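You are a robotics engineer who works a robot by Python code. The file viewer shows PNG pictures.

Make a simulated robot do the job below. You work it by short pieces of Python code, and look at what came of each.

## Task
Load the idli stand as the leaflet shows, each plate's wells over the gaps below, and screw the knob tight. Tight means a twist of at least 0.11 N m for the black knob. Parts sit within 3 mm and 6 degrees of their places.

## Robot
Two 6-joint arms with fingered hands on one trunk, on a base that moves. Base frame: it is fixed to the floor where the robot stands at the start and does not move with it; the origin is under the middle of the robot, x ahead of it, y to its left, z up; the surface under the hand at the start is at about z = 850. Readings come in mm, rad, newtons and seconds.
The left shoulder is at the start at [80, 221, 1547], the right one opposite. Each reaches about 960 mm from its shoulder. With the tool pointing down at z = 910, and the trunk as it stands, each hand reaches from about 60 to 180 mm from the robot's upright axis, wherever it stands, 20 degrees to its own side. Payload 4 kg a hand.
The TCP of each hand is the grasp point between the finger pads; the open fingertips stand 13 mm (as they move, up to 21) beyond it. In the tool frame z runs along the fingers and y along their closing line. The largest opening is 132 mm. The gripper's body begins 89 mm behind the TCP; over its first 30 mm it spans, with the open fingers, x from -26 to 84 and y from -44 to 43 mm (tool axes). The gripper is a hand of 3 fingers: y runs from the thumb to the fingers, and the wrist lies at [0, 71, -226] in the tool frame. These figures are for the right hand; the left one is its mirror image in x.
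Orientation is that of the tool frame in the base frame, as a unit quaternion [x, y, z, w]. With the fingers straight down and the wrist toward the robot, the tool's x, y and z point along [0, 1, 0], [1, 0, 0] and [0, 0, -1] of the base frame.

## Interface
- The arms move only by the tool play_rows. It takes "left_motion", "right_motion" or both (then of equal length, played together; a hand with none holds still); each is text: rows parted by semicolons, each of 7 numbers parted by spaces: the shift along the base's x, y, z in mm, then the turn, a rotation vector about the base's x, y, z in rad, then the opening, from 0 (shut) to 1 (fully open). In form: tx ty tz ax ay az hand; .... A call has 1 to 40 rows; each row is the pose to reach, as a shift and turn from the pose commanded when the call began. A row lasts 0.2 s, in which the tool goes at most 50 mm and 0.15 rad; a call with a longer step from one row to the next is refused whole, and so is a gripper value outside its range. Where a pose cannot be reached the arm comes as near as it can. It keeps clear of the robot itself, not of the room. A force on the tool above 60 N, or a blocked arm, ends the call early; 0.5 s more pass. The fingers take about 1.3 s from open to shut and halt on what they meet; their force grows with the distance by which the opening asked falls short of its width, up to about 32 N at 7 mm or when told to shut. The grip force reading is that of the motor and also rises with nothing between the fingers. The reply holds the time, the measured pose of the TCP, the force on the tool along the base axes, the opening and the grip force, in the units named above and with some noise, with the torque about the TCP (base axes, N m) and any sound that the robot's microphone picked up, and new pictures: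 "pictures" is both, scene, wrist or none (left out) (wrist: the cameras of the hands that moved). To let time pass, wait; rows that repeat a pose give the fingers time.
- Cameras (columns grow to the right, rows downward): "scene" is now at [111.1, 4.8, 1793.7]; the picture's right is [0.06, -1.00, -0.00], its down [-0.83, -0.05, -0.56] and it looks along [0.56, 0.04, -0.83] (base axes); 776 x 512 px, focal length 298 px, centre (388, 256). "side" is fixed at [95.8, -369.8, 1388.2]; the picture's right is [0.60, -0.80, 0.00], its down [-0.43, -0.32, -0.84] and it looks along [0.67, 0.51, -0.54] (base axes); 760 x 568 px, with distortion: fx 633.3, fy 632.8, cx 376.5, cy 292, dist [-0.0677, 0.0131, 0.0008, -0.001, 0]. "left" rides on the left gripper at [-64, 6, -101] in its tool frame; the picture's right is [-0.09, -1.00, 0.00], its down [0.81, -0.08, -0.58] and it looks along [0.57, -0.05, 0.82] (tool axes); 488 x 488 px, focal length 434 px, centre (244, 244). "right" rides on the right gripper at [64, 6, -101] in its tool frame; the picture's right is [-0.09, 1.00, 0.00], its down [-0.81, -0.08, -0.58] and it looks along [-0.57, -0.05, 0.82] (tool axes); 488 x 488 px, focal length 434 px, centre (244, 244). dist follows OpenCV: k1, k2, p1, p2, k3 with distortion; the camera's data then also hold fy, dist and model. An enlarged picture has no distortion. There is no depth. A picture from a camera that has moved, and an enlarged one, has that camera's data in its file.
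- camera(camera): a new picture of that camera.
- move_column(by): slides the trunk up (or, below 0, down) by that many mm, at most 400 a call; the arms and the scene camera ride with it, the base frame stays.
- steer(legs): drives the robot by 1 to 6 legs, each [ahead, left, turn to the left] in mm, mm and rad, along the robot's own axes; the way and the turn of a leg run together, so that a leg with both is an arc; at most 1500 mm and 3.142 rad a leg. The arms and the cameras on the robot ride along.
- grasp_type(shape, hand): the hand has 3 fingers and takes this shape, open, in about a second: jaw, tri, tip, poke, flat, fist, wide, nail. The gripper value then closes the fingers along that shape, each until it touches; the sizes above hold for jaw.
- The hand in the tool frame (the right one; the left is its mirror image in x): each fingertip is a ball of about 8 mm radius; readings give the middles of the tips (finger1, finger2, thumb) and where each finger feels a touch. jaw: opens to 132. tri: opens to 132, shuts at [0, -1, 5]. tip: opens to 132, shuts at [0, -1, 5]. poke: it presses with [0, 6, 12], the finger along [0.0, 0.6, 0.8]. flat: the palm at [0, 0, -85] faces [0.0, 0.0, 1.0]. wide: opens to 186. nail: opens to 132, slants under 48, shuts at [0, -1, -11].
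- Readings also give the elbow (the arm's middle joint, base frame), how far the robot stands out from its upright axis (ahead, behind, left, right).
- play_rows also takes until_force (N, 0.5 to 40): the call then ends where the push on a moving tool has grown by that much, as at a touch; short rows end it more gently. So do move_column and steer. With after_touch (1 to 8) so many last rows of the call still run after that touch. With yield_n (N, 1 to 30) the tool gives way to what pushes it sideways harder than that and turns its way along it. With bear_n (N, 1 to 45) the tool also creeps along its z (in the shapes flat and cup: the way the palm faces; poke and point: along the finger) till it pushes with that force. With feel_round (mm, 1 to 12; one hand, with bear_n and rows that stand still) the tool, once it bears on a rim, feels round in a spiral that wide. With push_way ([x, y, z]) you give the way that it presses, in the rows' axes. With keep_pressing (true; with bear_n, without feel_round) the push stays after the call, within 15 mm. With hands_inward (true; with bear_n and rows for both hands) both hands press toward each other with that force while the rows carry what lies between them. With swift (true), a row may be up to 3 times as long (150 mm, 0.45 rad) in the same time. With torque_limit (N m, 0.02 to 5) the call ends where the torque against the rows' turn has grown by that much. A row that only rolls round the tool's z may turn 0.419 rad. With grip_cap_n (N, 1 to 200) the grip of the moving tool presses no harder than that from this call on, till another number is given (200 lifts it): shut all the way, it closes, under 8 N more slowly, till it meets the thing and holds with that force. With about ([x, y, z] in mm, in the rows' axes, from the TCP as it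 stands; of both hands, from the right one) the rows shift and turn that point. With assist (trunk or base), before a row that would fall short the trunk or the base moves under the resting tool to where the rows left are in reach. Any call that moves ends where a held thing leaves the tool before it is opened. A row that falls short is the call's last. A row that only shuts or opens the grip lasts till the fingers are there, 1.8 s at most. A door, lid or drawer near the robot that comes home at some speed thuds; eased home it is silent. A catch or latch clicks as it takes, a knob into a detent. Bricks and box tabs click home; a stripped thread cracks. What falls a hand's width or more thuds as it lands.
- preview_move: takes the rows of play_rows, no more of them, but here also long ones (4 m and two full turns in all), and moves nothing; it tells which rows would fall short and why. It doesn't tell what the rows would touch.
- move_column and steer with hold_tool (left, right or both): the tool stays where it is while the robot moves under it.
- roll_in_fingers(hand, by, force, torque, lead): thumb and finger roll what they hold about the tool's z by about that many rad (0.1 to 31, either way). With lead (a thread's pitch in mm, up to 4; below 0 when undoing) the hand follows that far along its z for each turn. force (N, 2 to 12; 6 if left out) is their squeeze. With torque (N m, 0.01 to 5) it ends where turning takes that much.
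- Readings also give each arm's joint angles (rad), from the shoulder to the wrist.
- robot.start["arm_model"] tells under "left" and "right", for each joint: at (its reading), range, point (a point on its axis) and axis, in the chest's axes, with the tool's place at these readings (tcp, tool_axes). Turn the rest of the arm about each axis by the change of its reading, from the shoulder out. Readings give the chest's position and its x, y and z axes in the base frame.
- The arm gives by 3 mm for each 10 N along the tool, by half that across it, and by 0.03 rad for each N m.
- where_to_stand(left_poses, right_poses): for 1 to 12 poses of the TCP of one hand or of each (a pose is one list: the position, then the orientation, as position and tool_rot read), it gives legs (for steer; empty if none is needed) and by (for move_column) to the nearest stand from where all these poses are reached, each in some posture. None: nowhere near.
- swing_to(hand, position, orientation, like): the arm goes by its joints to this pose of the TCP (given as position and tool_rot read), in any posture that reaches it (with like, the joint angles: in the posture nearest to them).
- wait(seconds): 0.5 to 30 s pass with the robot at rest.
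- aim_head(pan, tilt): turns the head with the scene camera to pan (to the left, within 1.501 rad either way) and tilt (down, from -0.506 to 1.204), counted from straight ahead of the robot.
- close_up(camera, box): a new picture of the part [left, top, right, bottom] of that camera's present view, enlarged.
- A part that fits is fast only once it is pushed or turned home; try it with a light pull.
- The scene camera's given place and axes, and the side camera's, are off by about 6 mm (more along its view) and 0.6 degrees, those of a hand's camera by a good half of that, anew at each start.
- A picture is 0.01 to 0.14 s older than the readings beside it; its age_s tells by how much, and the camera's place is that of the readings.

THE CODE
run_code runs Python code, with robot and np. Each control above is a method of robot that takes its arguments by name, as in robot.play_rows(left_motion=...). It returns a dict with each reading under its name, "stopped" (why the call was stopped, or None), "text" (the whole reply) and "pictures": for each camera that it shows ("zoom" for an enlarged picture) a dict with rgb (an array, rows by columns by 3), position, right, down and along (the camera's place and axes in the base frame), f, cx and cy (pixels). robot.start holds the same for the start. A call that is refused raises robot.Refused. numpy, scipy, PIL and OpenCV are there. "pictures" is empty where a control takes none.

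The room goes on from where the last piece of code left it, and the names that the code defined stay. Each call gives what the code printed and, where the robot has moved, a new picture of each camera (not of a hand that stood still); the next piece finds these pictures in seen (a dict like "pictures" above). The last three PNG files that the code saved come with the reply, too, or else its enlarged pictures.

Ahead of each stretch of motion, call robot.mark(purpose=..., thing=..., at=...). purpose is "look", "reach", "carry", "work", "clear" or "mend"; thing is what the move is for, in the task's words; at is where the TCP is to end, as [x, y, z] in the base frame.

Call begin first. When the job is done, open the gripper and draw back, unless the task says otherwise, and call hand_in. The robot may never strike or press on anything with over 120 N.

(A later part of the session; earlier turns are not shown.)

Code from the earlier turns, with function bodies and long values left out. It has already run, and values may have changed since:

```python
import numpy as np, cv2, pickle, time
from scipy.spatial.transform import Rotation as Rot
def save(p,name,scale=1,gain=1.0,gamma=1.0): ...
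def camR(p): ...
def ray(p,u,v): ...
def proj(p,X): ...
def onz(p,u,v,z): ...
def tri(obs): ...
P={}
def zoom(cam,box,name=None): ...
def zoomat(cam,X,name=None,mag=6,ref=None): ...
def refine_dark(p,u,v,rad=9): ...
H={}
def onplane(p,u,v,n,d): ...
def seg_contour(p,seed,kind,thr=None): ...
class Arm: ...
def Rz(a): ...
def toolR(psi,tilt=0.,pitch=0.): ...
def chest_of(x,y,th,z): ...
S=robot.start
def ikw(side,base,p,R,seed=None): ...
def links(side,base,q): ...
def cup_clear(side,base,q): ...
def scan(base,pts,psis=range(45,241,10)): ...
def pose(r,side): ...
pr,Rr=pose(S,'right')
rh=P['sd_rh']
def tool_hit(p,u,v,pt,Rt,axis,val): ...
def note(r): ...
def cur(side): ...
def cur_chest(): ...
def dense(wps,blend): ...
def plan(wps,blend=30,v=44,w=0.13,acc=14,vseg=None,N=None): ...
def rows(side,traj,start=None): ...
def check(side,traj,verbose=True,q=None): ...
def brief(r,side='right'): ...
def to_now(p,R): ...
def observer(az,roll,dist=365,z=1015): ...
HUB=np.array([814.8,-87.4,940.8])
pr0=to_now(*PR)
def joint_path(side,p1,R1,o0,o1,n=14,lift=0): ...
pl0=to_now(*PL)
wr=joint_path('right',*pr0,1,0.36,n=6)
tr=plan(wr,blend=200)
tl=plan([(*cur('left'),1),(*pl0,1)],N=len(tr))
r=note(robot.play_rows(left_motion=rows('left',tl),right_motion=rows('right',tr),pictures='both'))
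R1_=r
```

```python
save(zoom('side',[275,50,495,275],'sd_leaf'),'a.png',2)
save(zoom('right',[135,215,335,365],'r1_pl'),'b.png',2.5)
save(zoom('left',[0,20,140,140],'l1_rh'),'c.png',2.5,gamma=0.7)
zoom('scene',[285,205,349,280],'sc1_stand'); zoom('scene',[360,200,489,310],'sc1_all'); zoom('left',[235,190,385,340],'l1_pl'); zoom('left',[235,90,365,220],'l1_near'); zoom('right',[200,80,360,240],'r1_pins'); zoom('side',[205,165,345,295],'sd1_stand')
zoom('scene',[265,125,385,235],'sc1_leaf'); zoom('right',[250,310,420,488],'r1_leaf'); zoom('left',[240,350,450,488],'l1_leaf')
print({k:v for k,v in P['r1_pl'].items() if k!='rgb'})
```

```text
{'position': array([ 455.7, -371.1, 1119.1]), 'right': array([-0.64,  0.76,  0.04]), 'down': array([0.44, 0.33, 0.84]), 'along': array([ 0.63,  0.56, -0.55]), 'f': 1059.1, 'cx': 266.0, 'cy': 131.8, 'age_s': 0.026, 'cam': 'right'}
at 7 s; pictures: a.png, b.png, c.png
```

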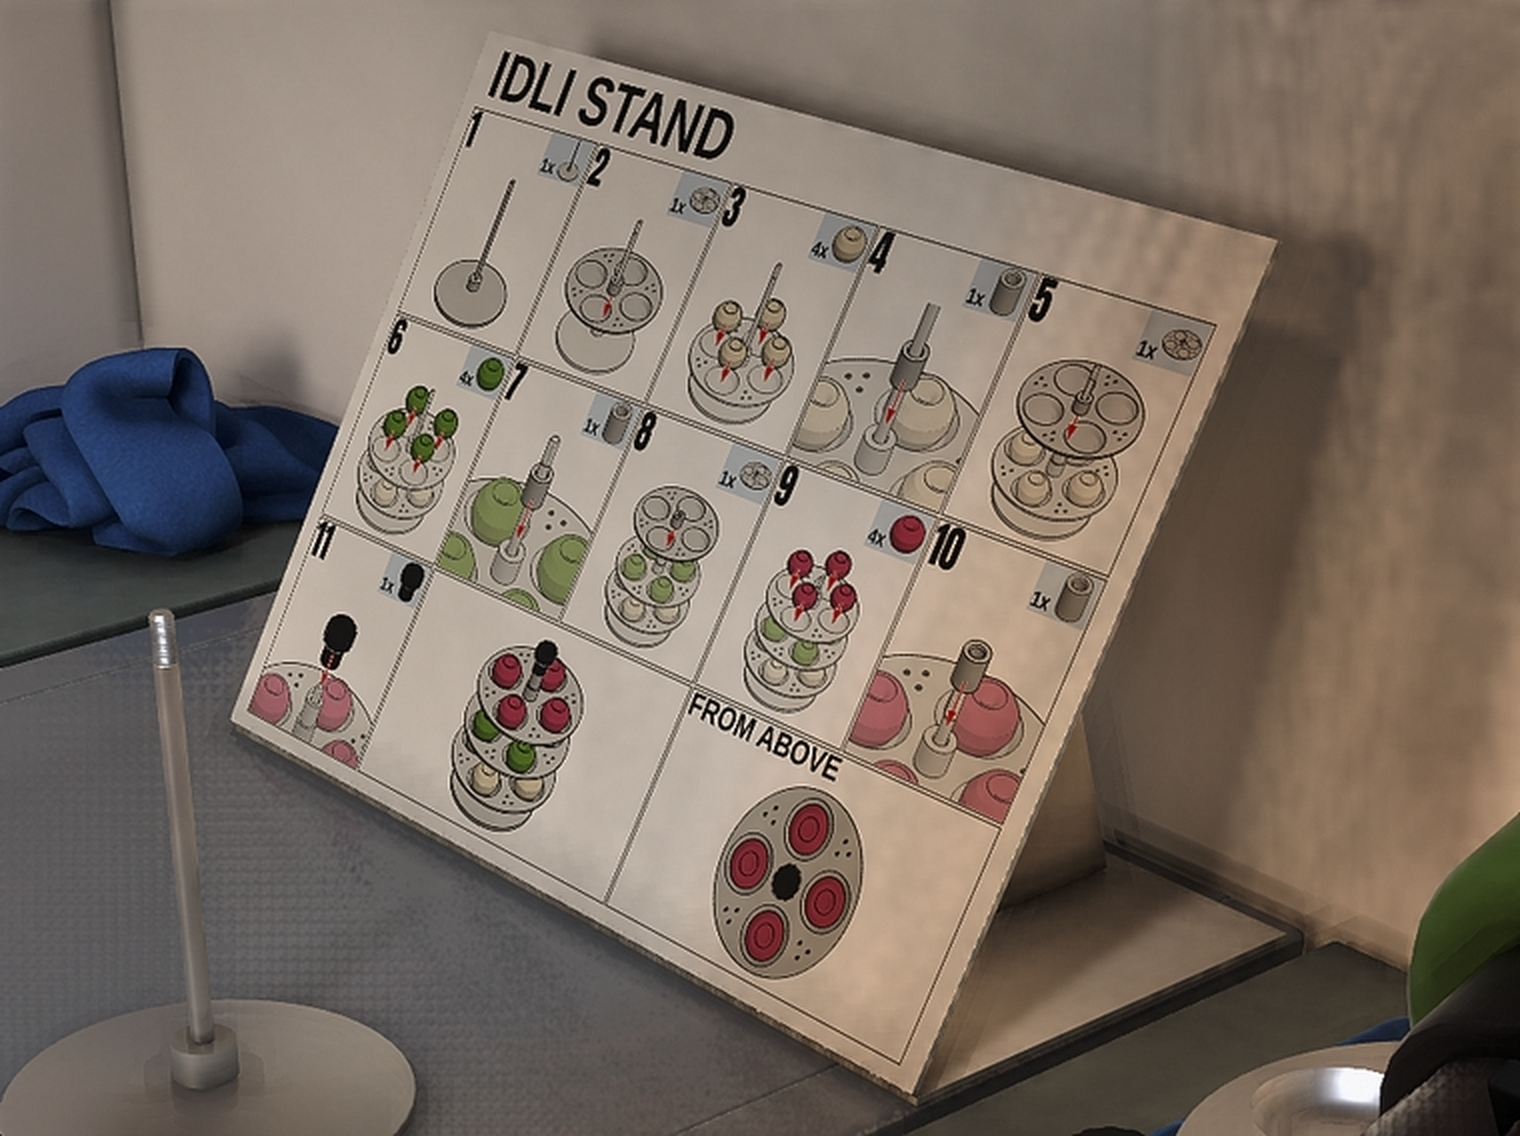

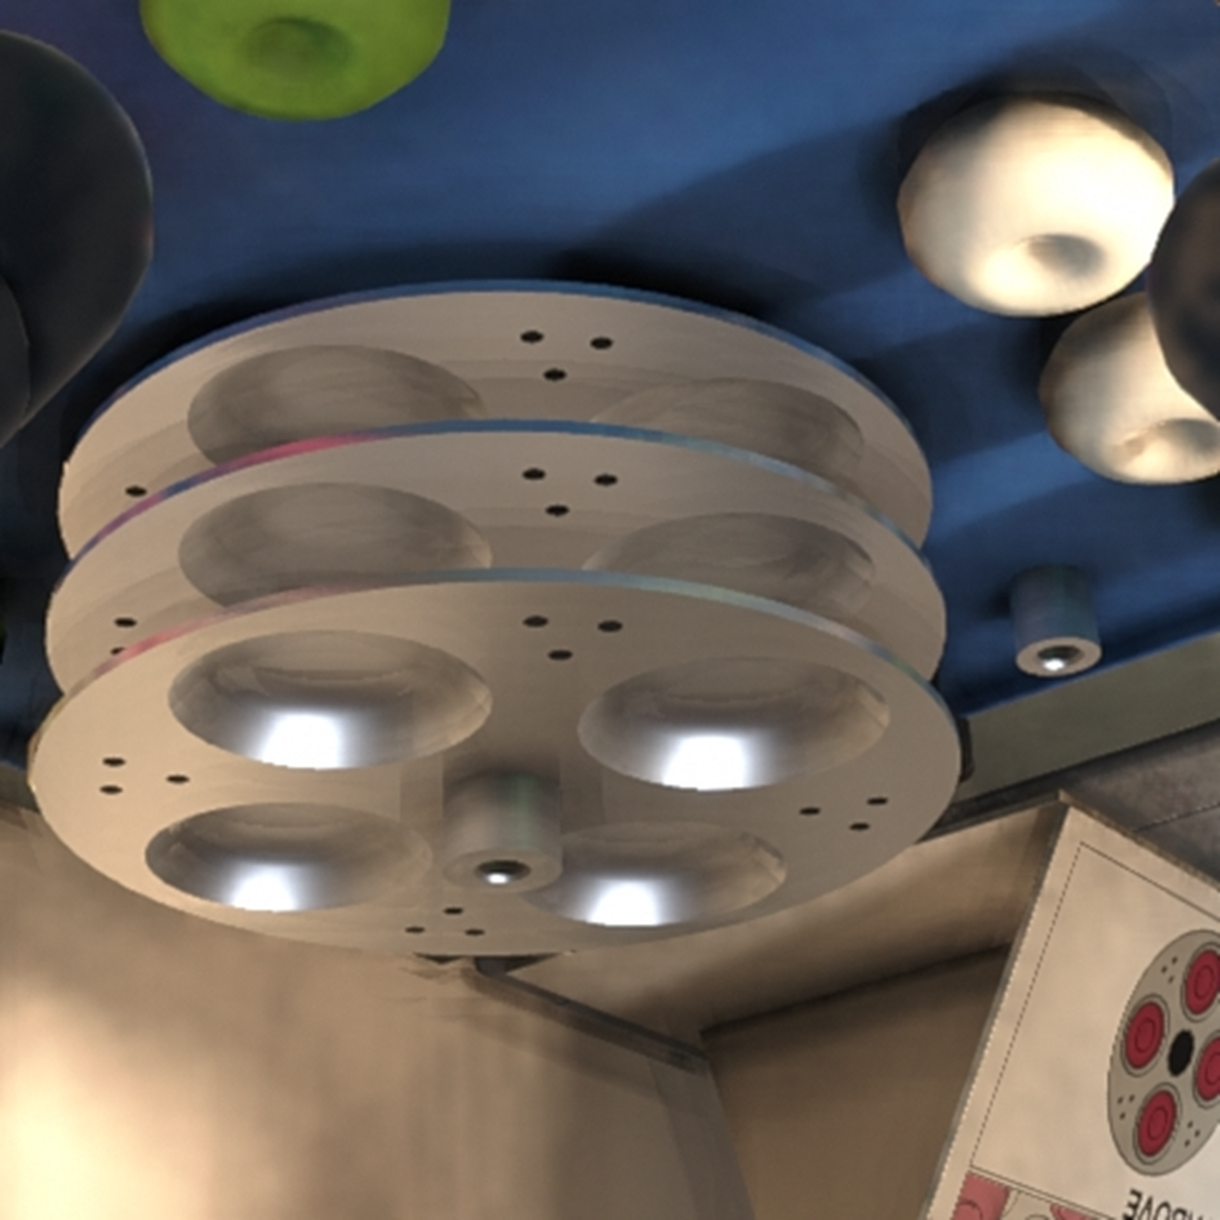

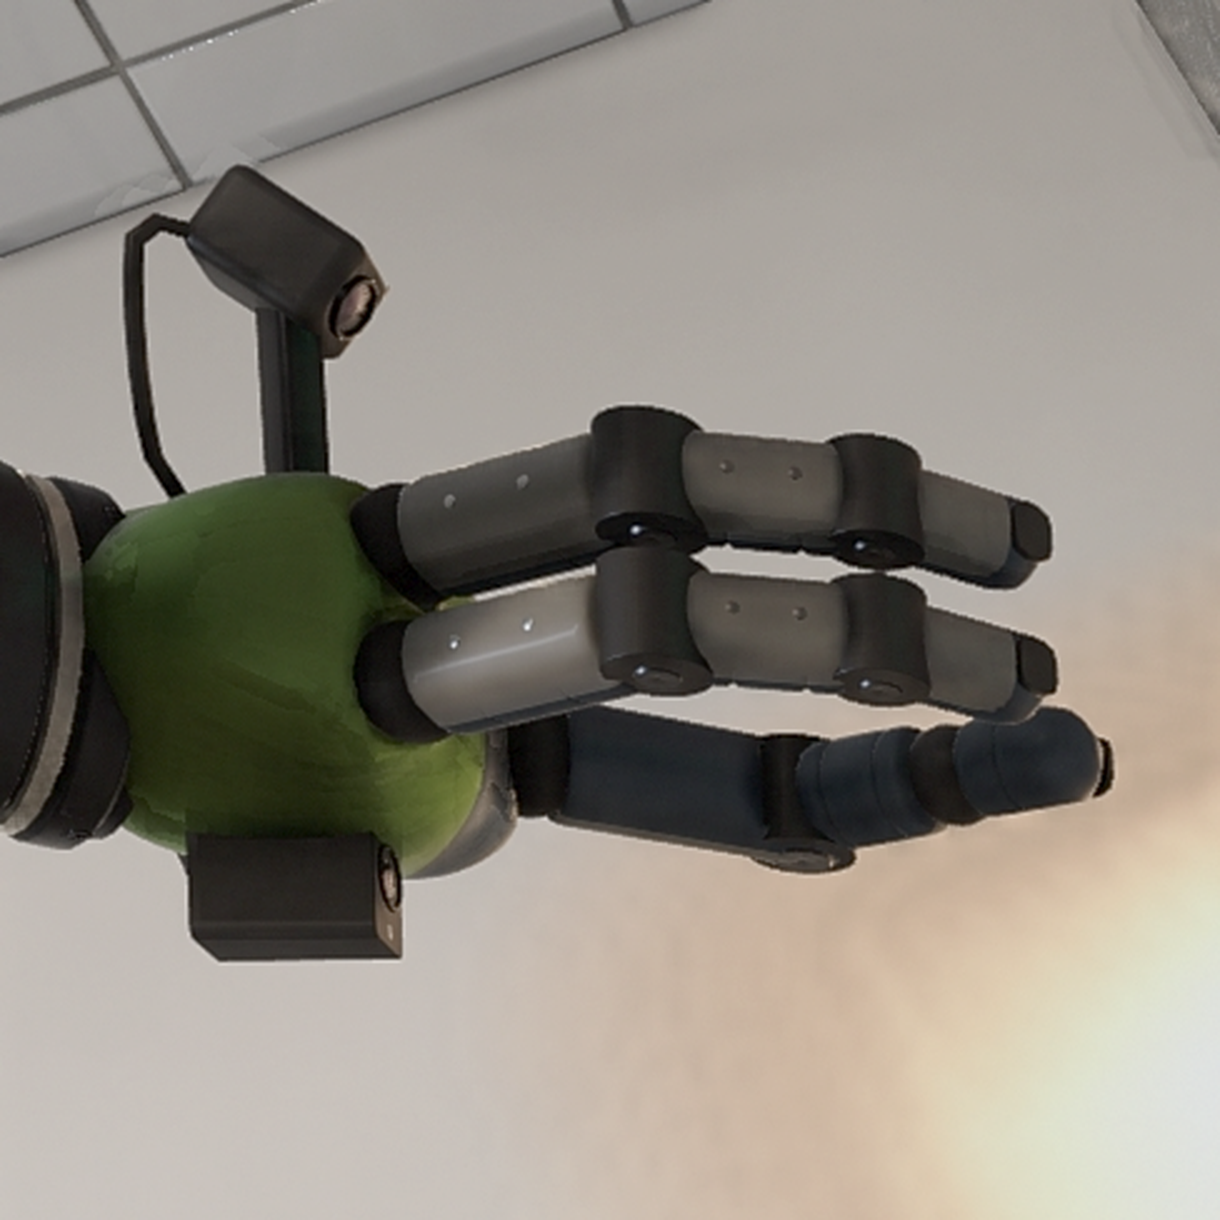

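```python
p1,Rr1=pose(R1_,'right'); lr=P['l1_rh']
def intool(p,pt,Rt):
    q=dict(p); q['position']=Rt.T@(np.array(p['position'])-pt)
    for k in ('right','down','along'): q[k]=Rt.T@np.array(p[k])
    return q
A=intool(lr,p1,Rr1); B=intool(rh,pr,Rr)
print('view dirs',ray(A,244,244)[1],ray(B,380,284)[1])
print('tips',proj(A,np.array(R1_['right_fingertips']))*2.5)
print('lens',proj(A,[64,6,-101])*2.5)
print('tips side',proj(B,np.array(S['right_fingertips']))*2)
# box corner: outer, distal, thumb side / outer, proximal, thumb side
print(tri([(A,401/2.5,958/2.5),(B,975/2,495/2)]), tri([(A,218/2.5,960/2.5),(B,1003/2,362/2)]), tri([(A,191/2.5,932/2.5),(B,1025/2,335/2)]))
for y in (5,10,15): print(y,[tool_hit(lr,u/2.5,v/2.5,p1,Rr1,1,y).round(0) for u,v in [(187,835),(372,833),(378,930),(191,932)]])
save(zoom('scene',[485,245,595,320],'sc1_rh'),'a.png',2,gamma=0.7)
save(zoom('scene',[130,305,300,390],'sc1_lh'),'b.png',2,gamma=0.7)
save(zoom('side',[560,290,760,440],'sd1_rh'),'c.png',2,gamma=0.6)
```

```text
view dirs [ 0.4  -0.89 -0.23] [0.23 0.83 0.5 ]
tips [[ 999.8   538.44]
 [1004.98  675.65]
 [1059.66  759.94]]
lens [[384.52 314.17]]
tips side [[ 760.39  672.03]
 [ 857.62  706.68]
 [ 546.94 1004.76]]
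(array([ -43.23,  -11.7 , -106.53]), [0.56, 0.56]) (array([ -42.51,  -13.78, -137.22]), [1.09, 1.09]) (array([ -42.37,    0.12, -136.85]), [0.8, 0.8])
5 [array([ -27.,    5., -136.]), array([ -27.,    5., -106.]), array([ -44.,    5., -106.]), array([ -44.,    5., -136.])]
10 [array([ -29.,   10., -134.]), array([ -29.,   10., -104.]), array([ -46.,   10., -104.]), array([ -46.,   10., -134.])]
15 [array([ -31.,   15., -133.]), array([ -31.,   15., -103.]), array([ -48.,   15., -102.]), array([ -48.,   15., -132.])]
at 7 s; pictures: a.png, b.png, c.png
```

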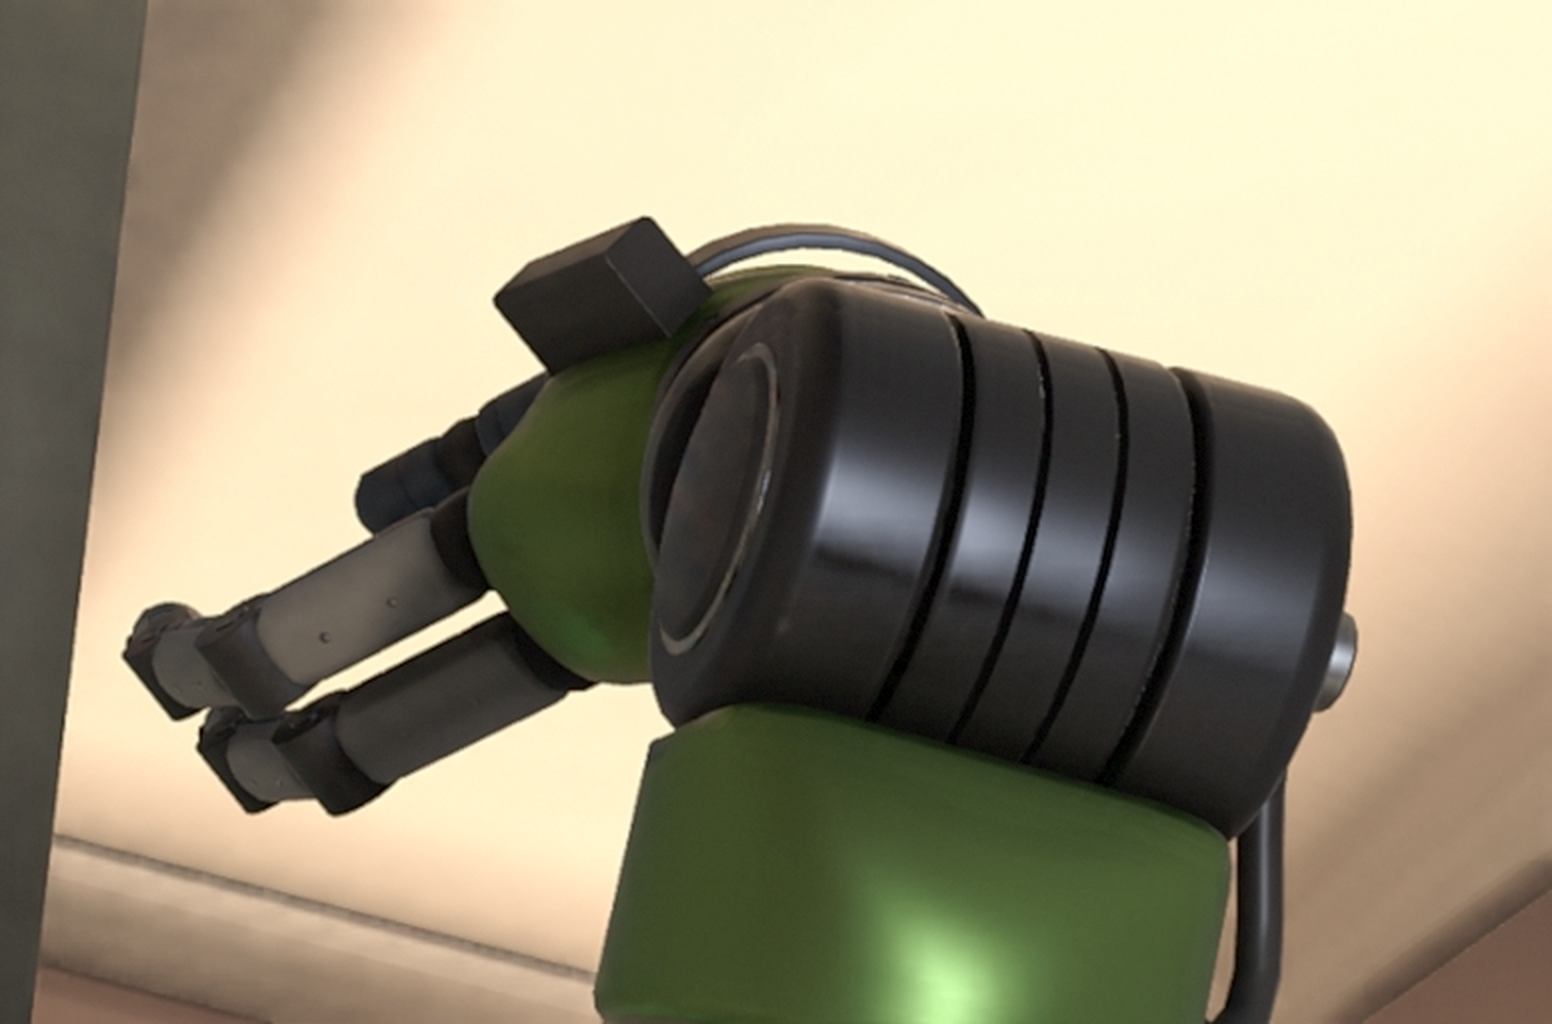

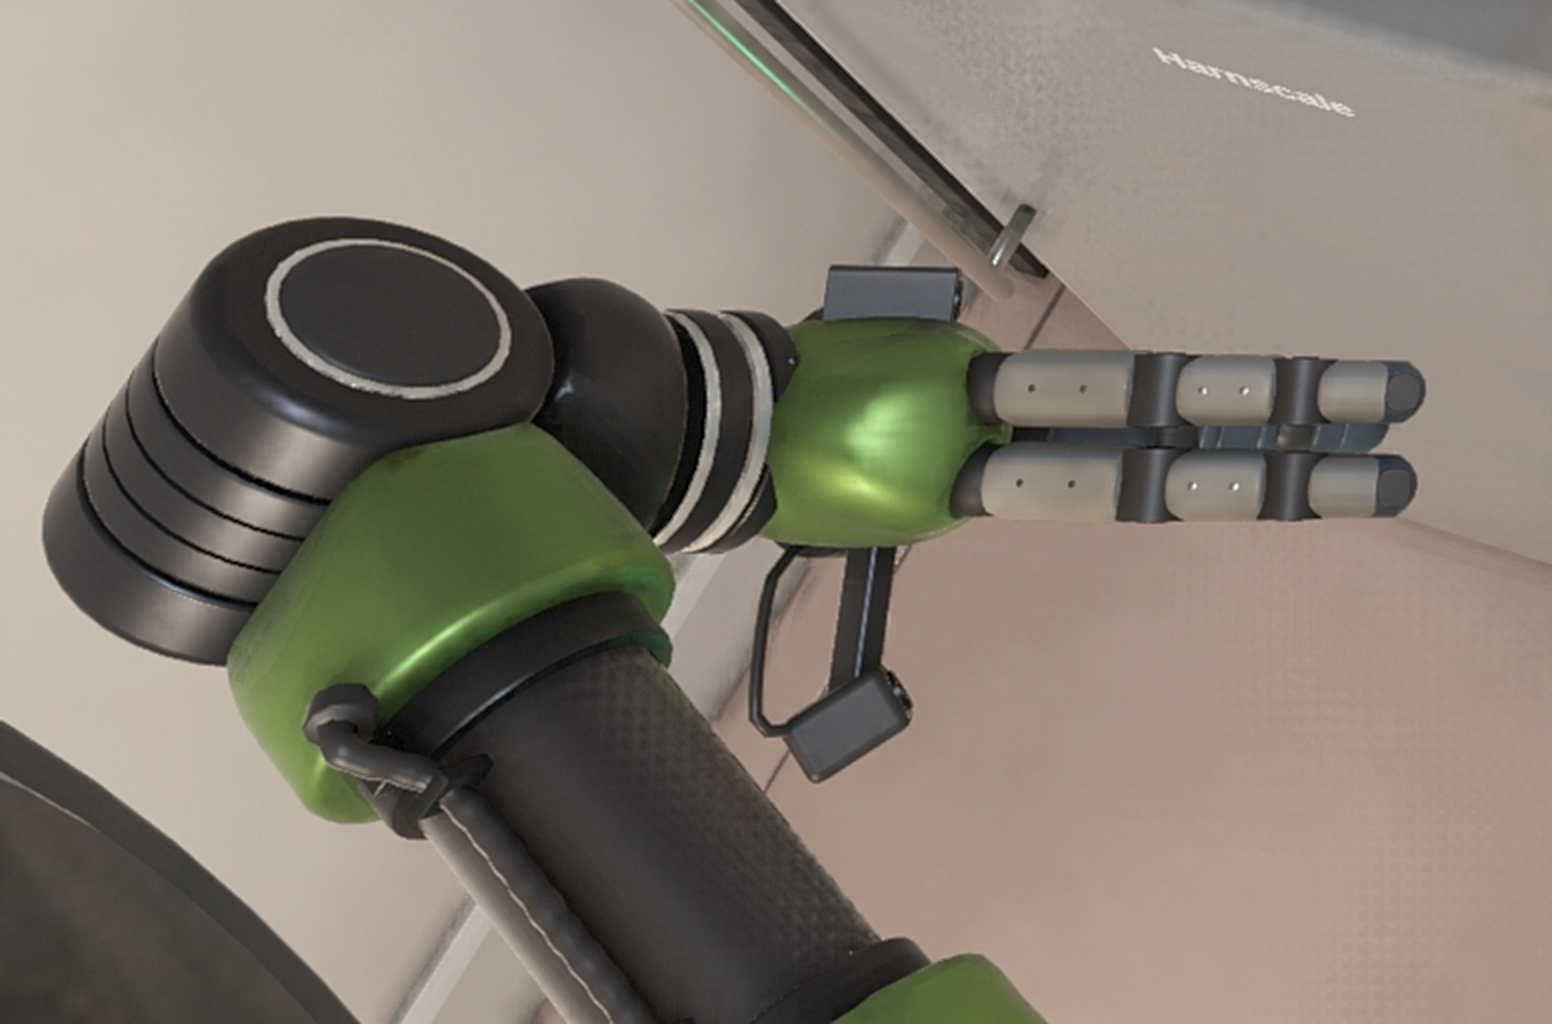

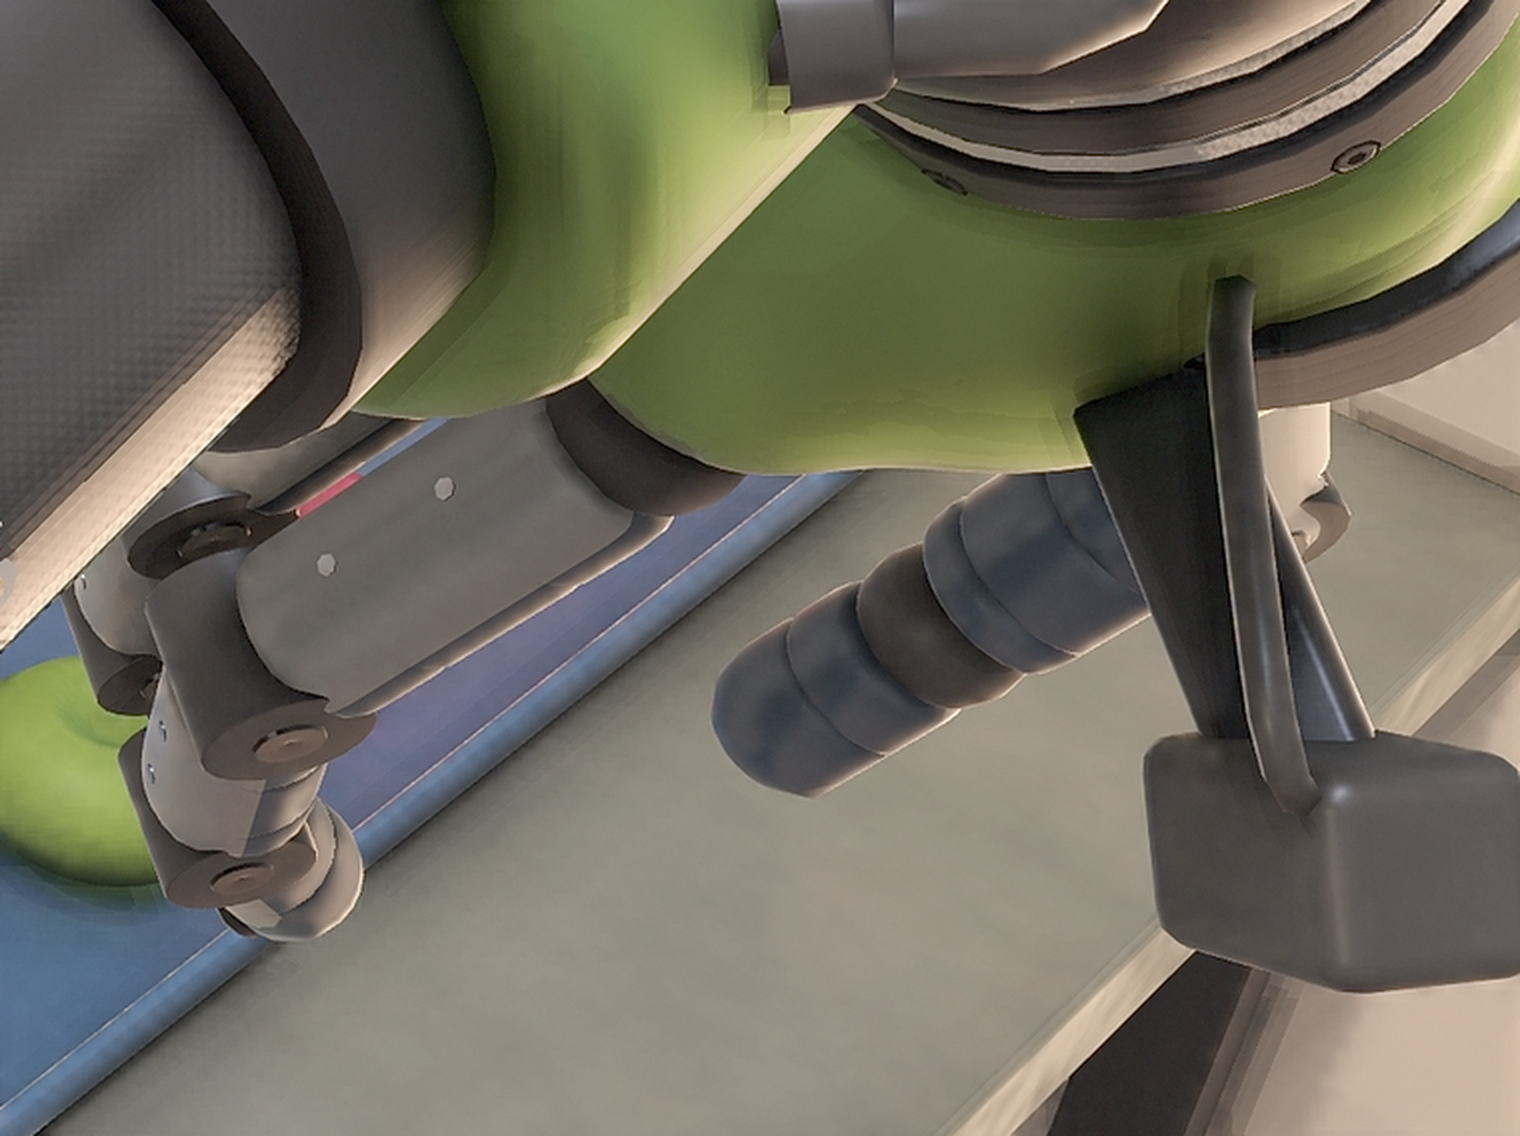

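```python
robot.mark(purpose='reach',thing='first idli plate (by its hub)',at=[815,-87,1050])
r=note(robot.steer(legs=[[249.5,99.5,0.1735]])); print(r['text']); R2_=r
for c in ('scene','right','left','side'): P['s2_'+c]=robot.camera(camera=c)['pictures'][c]
```

```text
time_s: 15.3
left_position: [514.0, 465.3, 1043.6]
left_tool_rot: [0.822, -0.007, 0.205, 0.532]
left_wrist_force: [-1.0, 0.1, 0.2]
left_torque: [0.0, -0.01, 0.01]
left_opening: 131.8
left_grip_force: 0.1
left_shape: jaw
left_fingertips: [[-11.9, 74.0, 4.7], [12.3, 73.9, 5.6], [0.2, -74.5, 4.9]]
left_joint angles: [0.901, -0.15, 0.0, 1.876, 0.599, -1.85, -2.374]
left_elbow: [254.6, 329.3, 1171.3]
right_position: [793.9, -98.3, 1051.4]
right_tool_rot: [-0.45, 0.873, 0.088, 0.167]
right_wrist_force: [0.1, -0.3, -0.2]
right_torque: [-0.01, -0.01, -0.01]
right_opening: 47.2
right_grip_force: 0.1
right_shape: tip
right_fingertips: [[12.4, 31.3, 4.8], [-11.7, 32.3, 4.9], [0.2, -32.8, 4.0]]
right_joint angles: [0.274, -0.054, 0.0, 2.0, -0.068, -1.175, -2.489]
right_elbow: [356.6, -92.8, 1170.6]
trunk travel left (down, up): [-800.0, 40.0]
robot x, y, heading: [223.4, 116.7, 0.168]
stands out: [575.0, 290.0, 543.0, 397.0]
chest position: [224.7, 116.5, 1547.5]
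chest axes: [[0.9861, 0.1659, -0.0026], [-0.1659, 0.9861, -0.0008], [0.0024, 0.0012, 1.0]]
head pan, tilt: [0.063, 0.976]
stops so far: 1
stopped in leg 1: the robot was blocked (base on something outside, ahead, 0.26 m up); the commanded pose is now the measured one
at 15 s; pictures: scene, right, left, side
```

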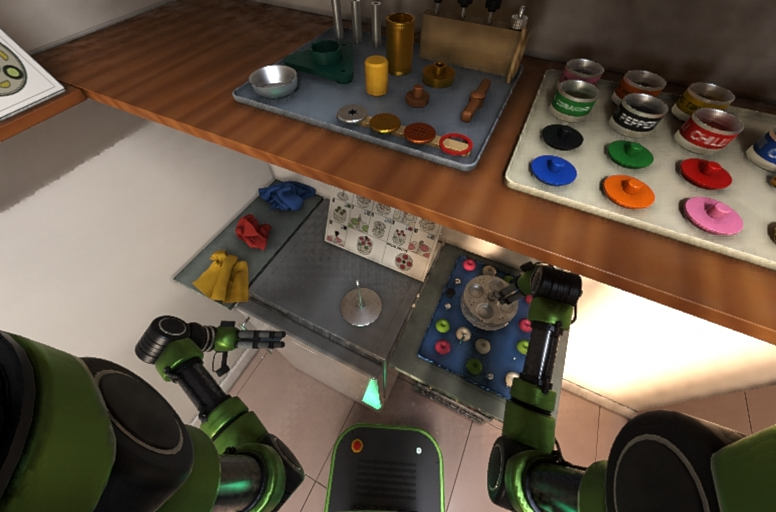

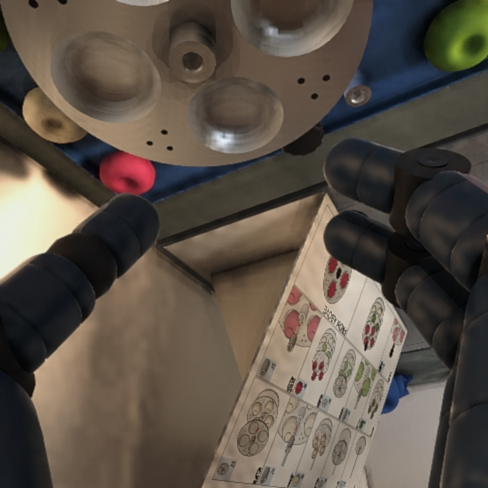

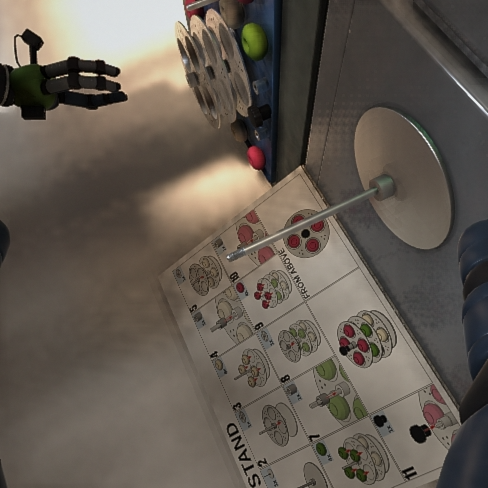

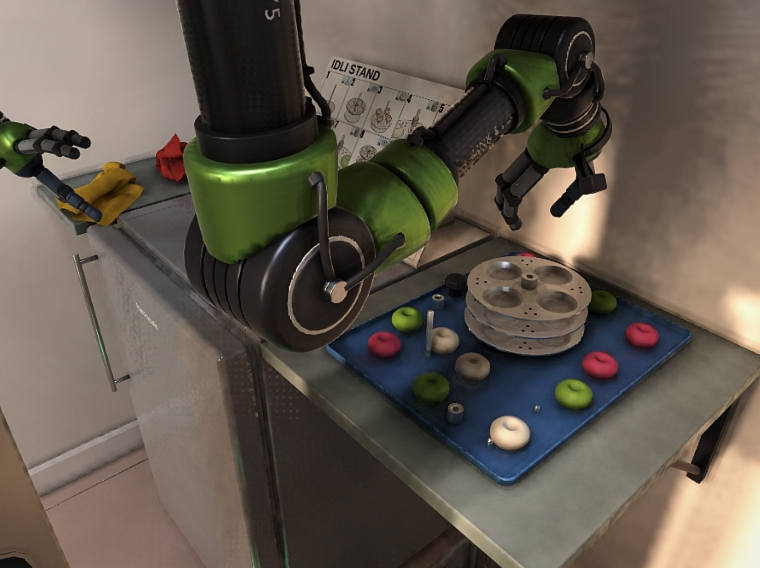

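```python
save(zoom('scene',[300,350,480,480],'sc2_base'),'a.png',1.5,gamma=0.8)
save(zoom('scene',[320,265,410,335],'sc2_stand'),'b.png',1.5)
save(zoom('scene',[410,250,545,400],'sc2_tray'),'c.png',2)
z=P['sc2_stand']; print(proj(z,[[735.7,335.5,1021.7],[735,333.4,867.3]])*1.5)
z=P['sc2_tray']; print(proj(z,[H['a1'],H['b1'],H['c1'],HUB])*2)
```

```text
[[470.44 138.04]
 [521.89 388.84]]
[[792.01 201.07]
 [720.29 346.95]
 [924.89 441.81]
 [876.93 311.85]]
at 15 s; pictures: a.png, b.png, c.png
```

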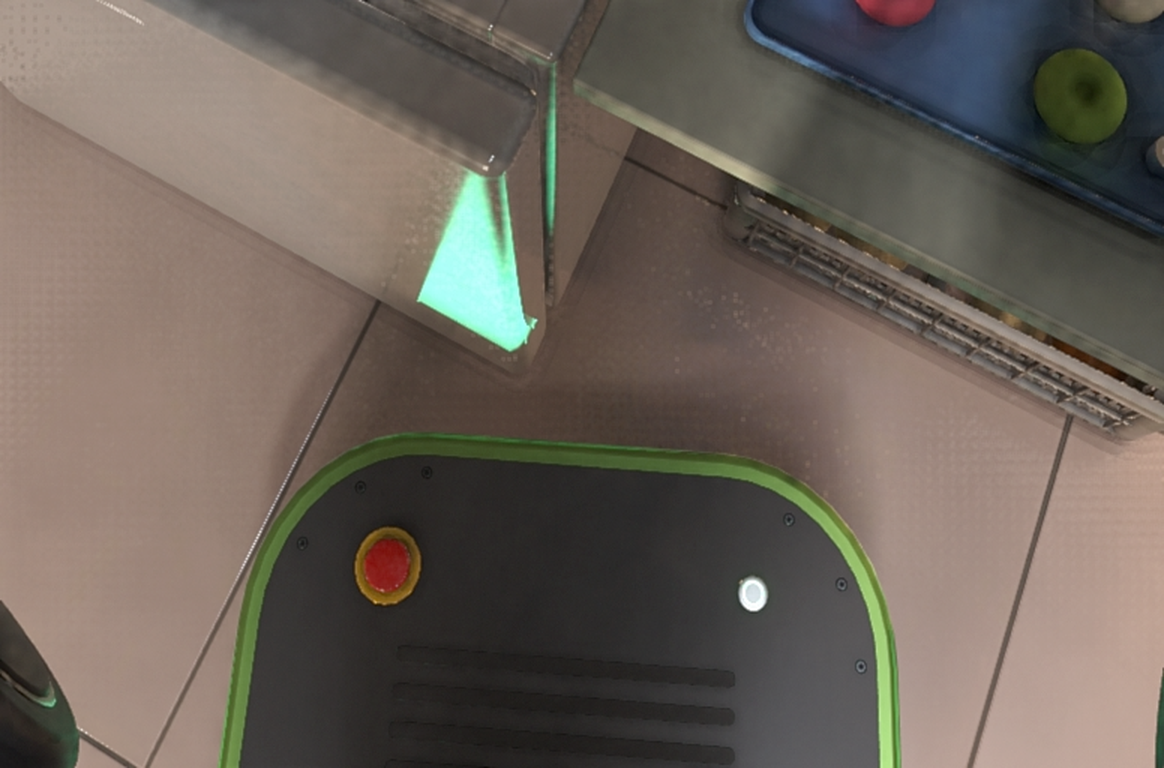

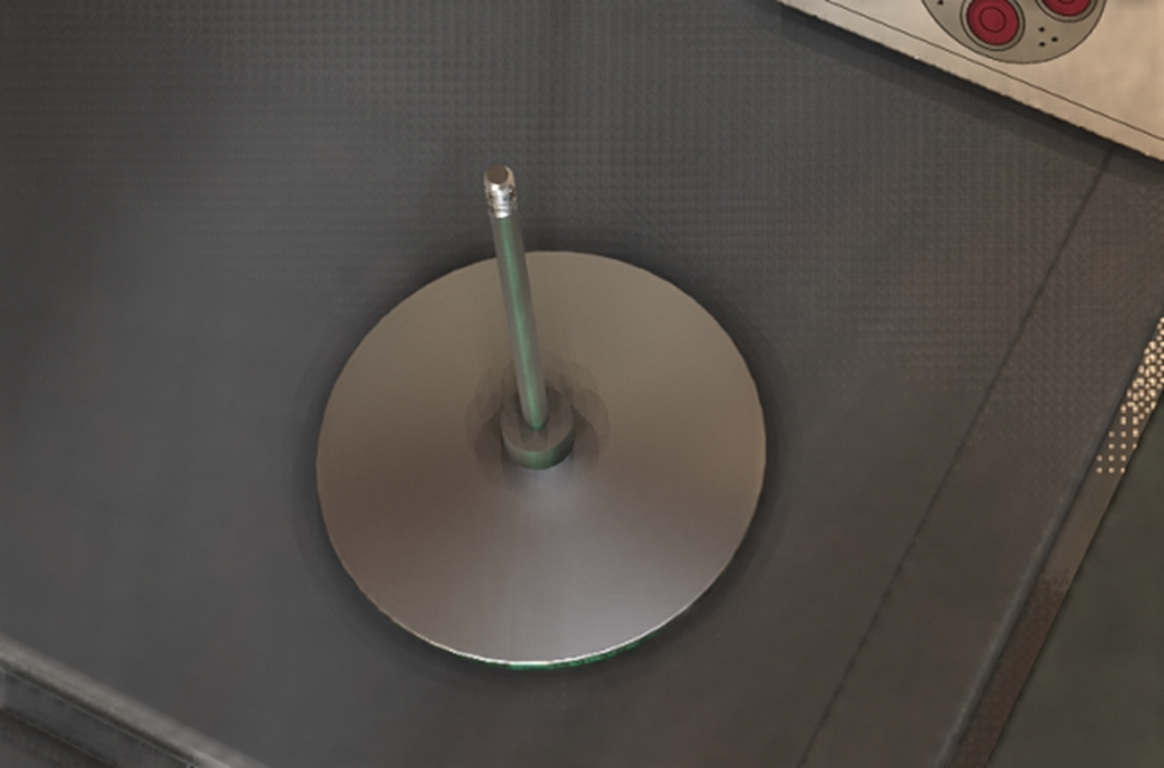

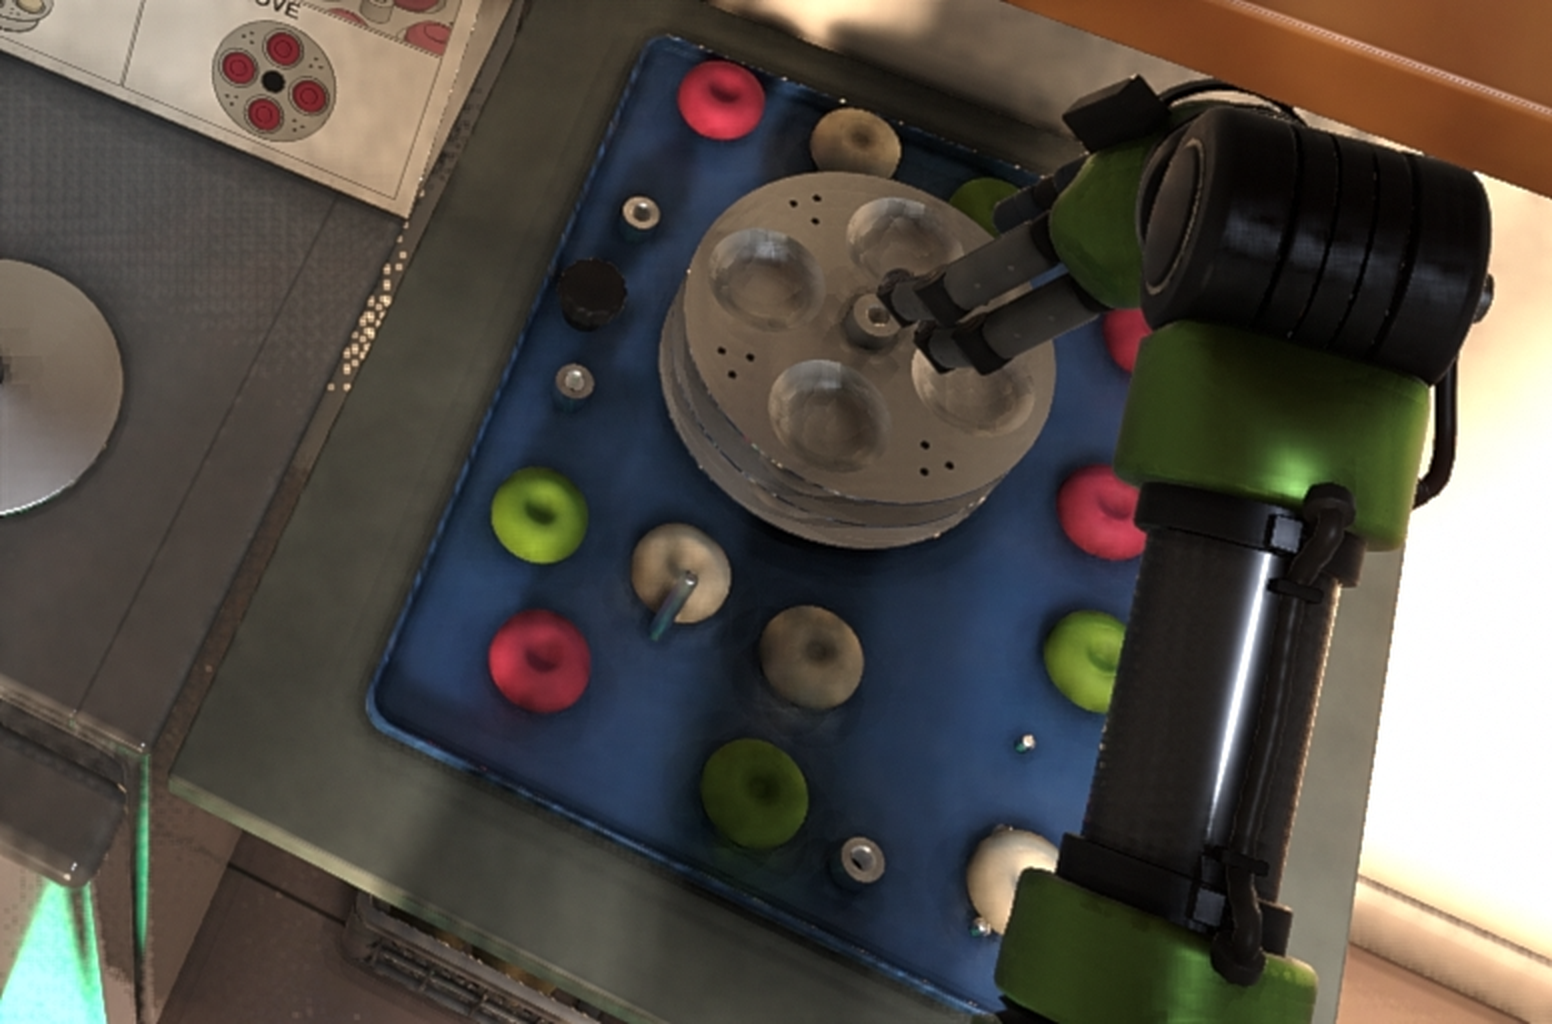

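```python
save(zoom('right',[130,0,380,180],'r2_pl'),'a.png',2.5,gamma=0.7)
save(zoom('left',[215,150,415,290],'l2_rod'),'b.png',2.5,gamma=0.7)
save(zoom('side',[440,240,610,365],'sd2_pl'),'c.png',2)
zoom('right',[215,200,405,400],'r2_leaf'); zoom('left',[180,170,440,430],'l2_leaf'); zoom('scene',[320,185,445,285],'sc2_leaf'); zoom('left',[165,0,285,175],'l2_pl'); zoom('left',[195,220,276,301],'l2_tip'); zoom('left',[345,100,465,255],'l2_base')
zoom('side',[480,370,620,475],'sd2_near');zoom('side',[570,280,700,380],'sd2_far')
import pickle; pickle.dump(P,open('P.pkl','wb'))
```

```text
at 15 s; pictures: a.png, b.png, c.png
```

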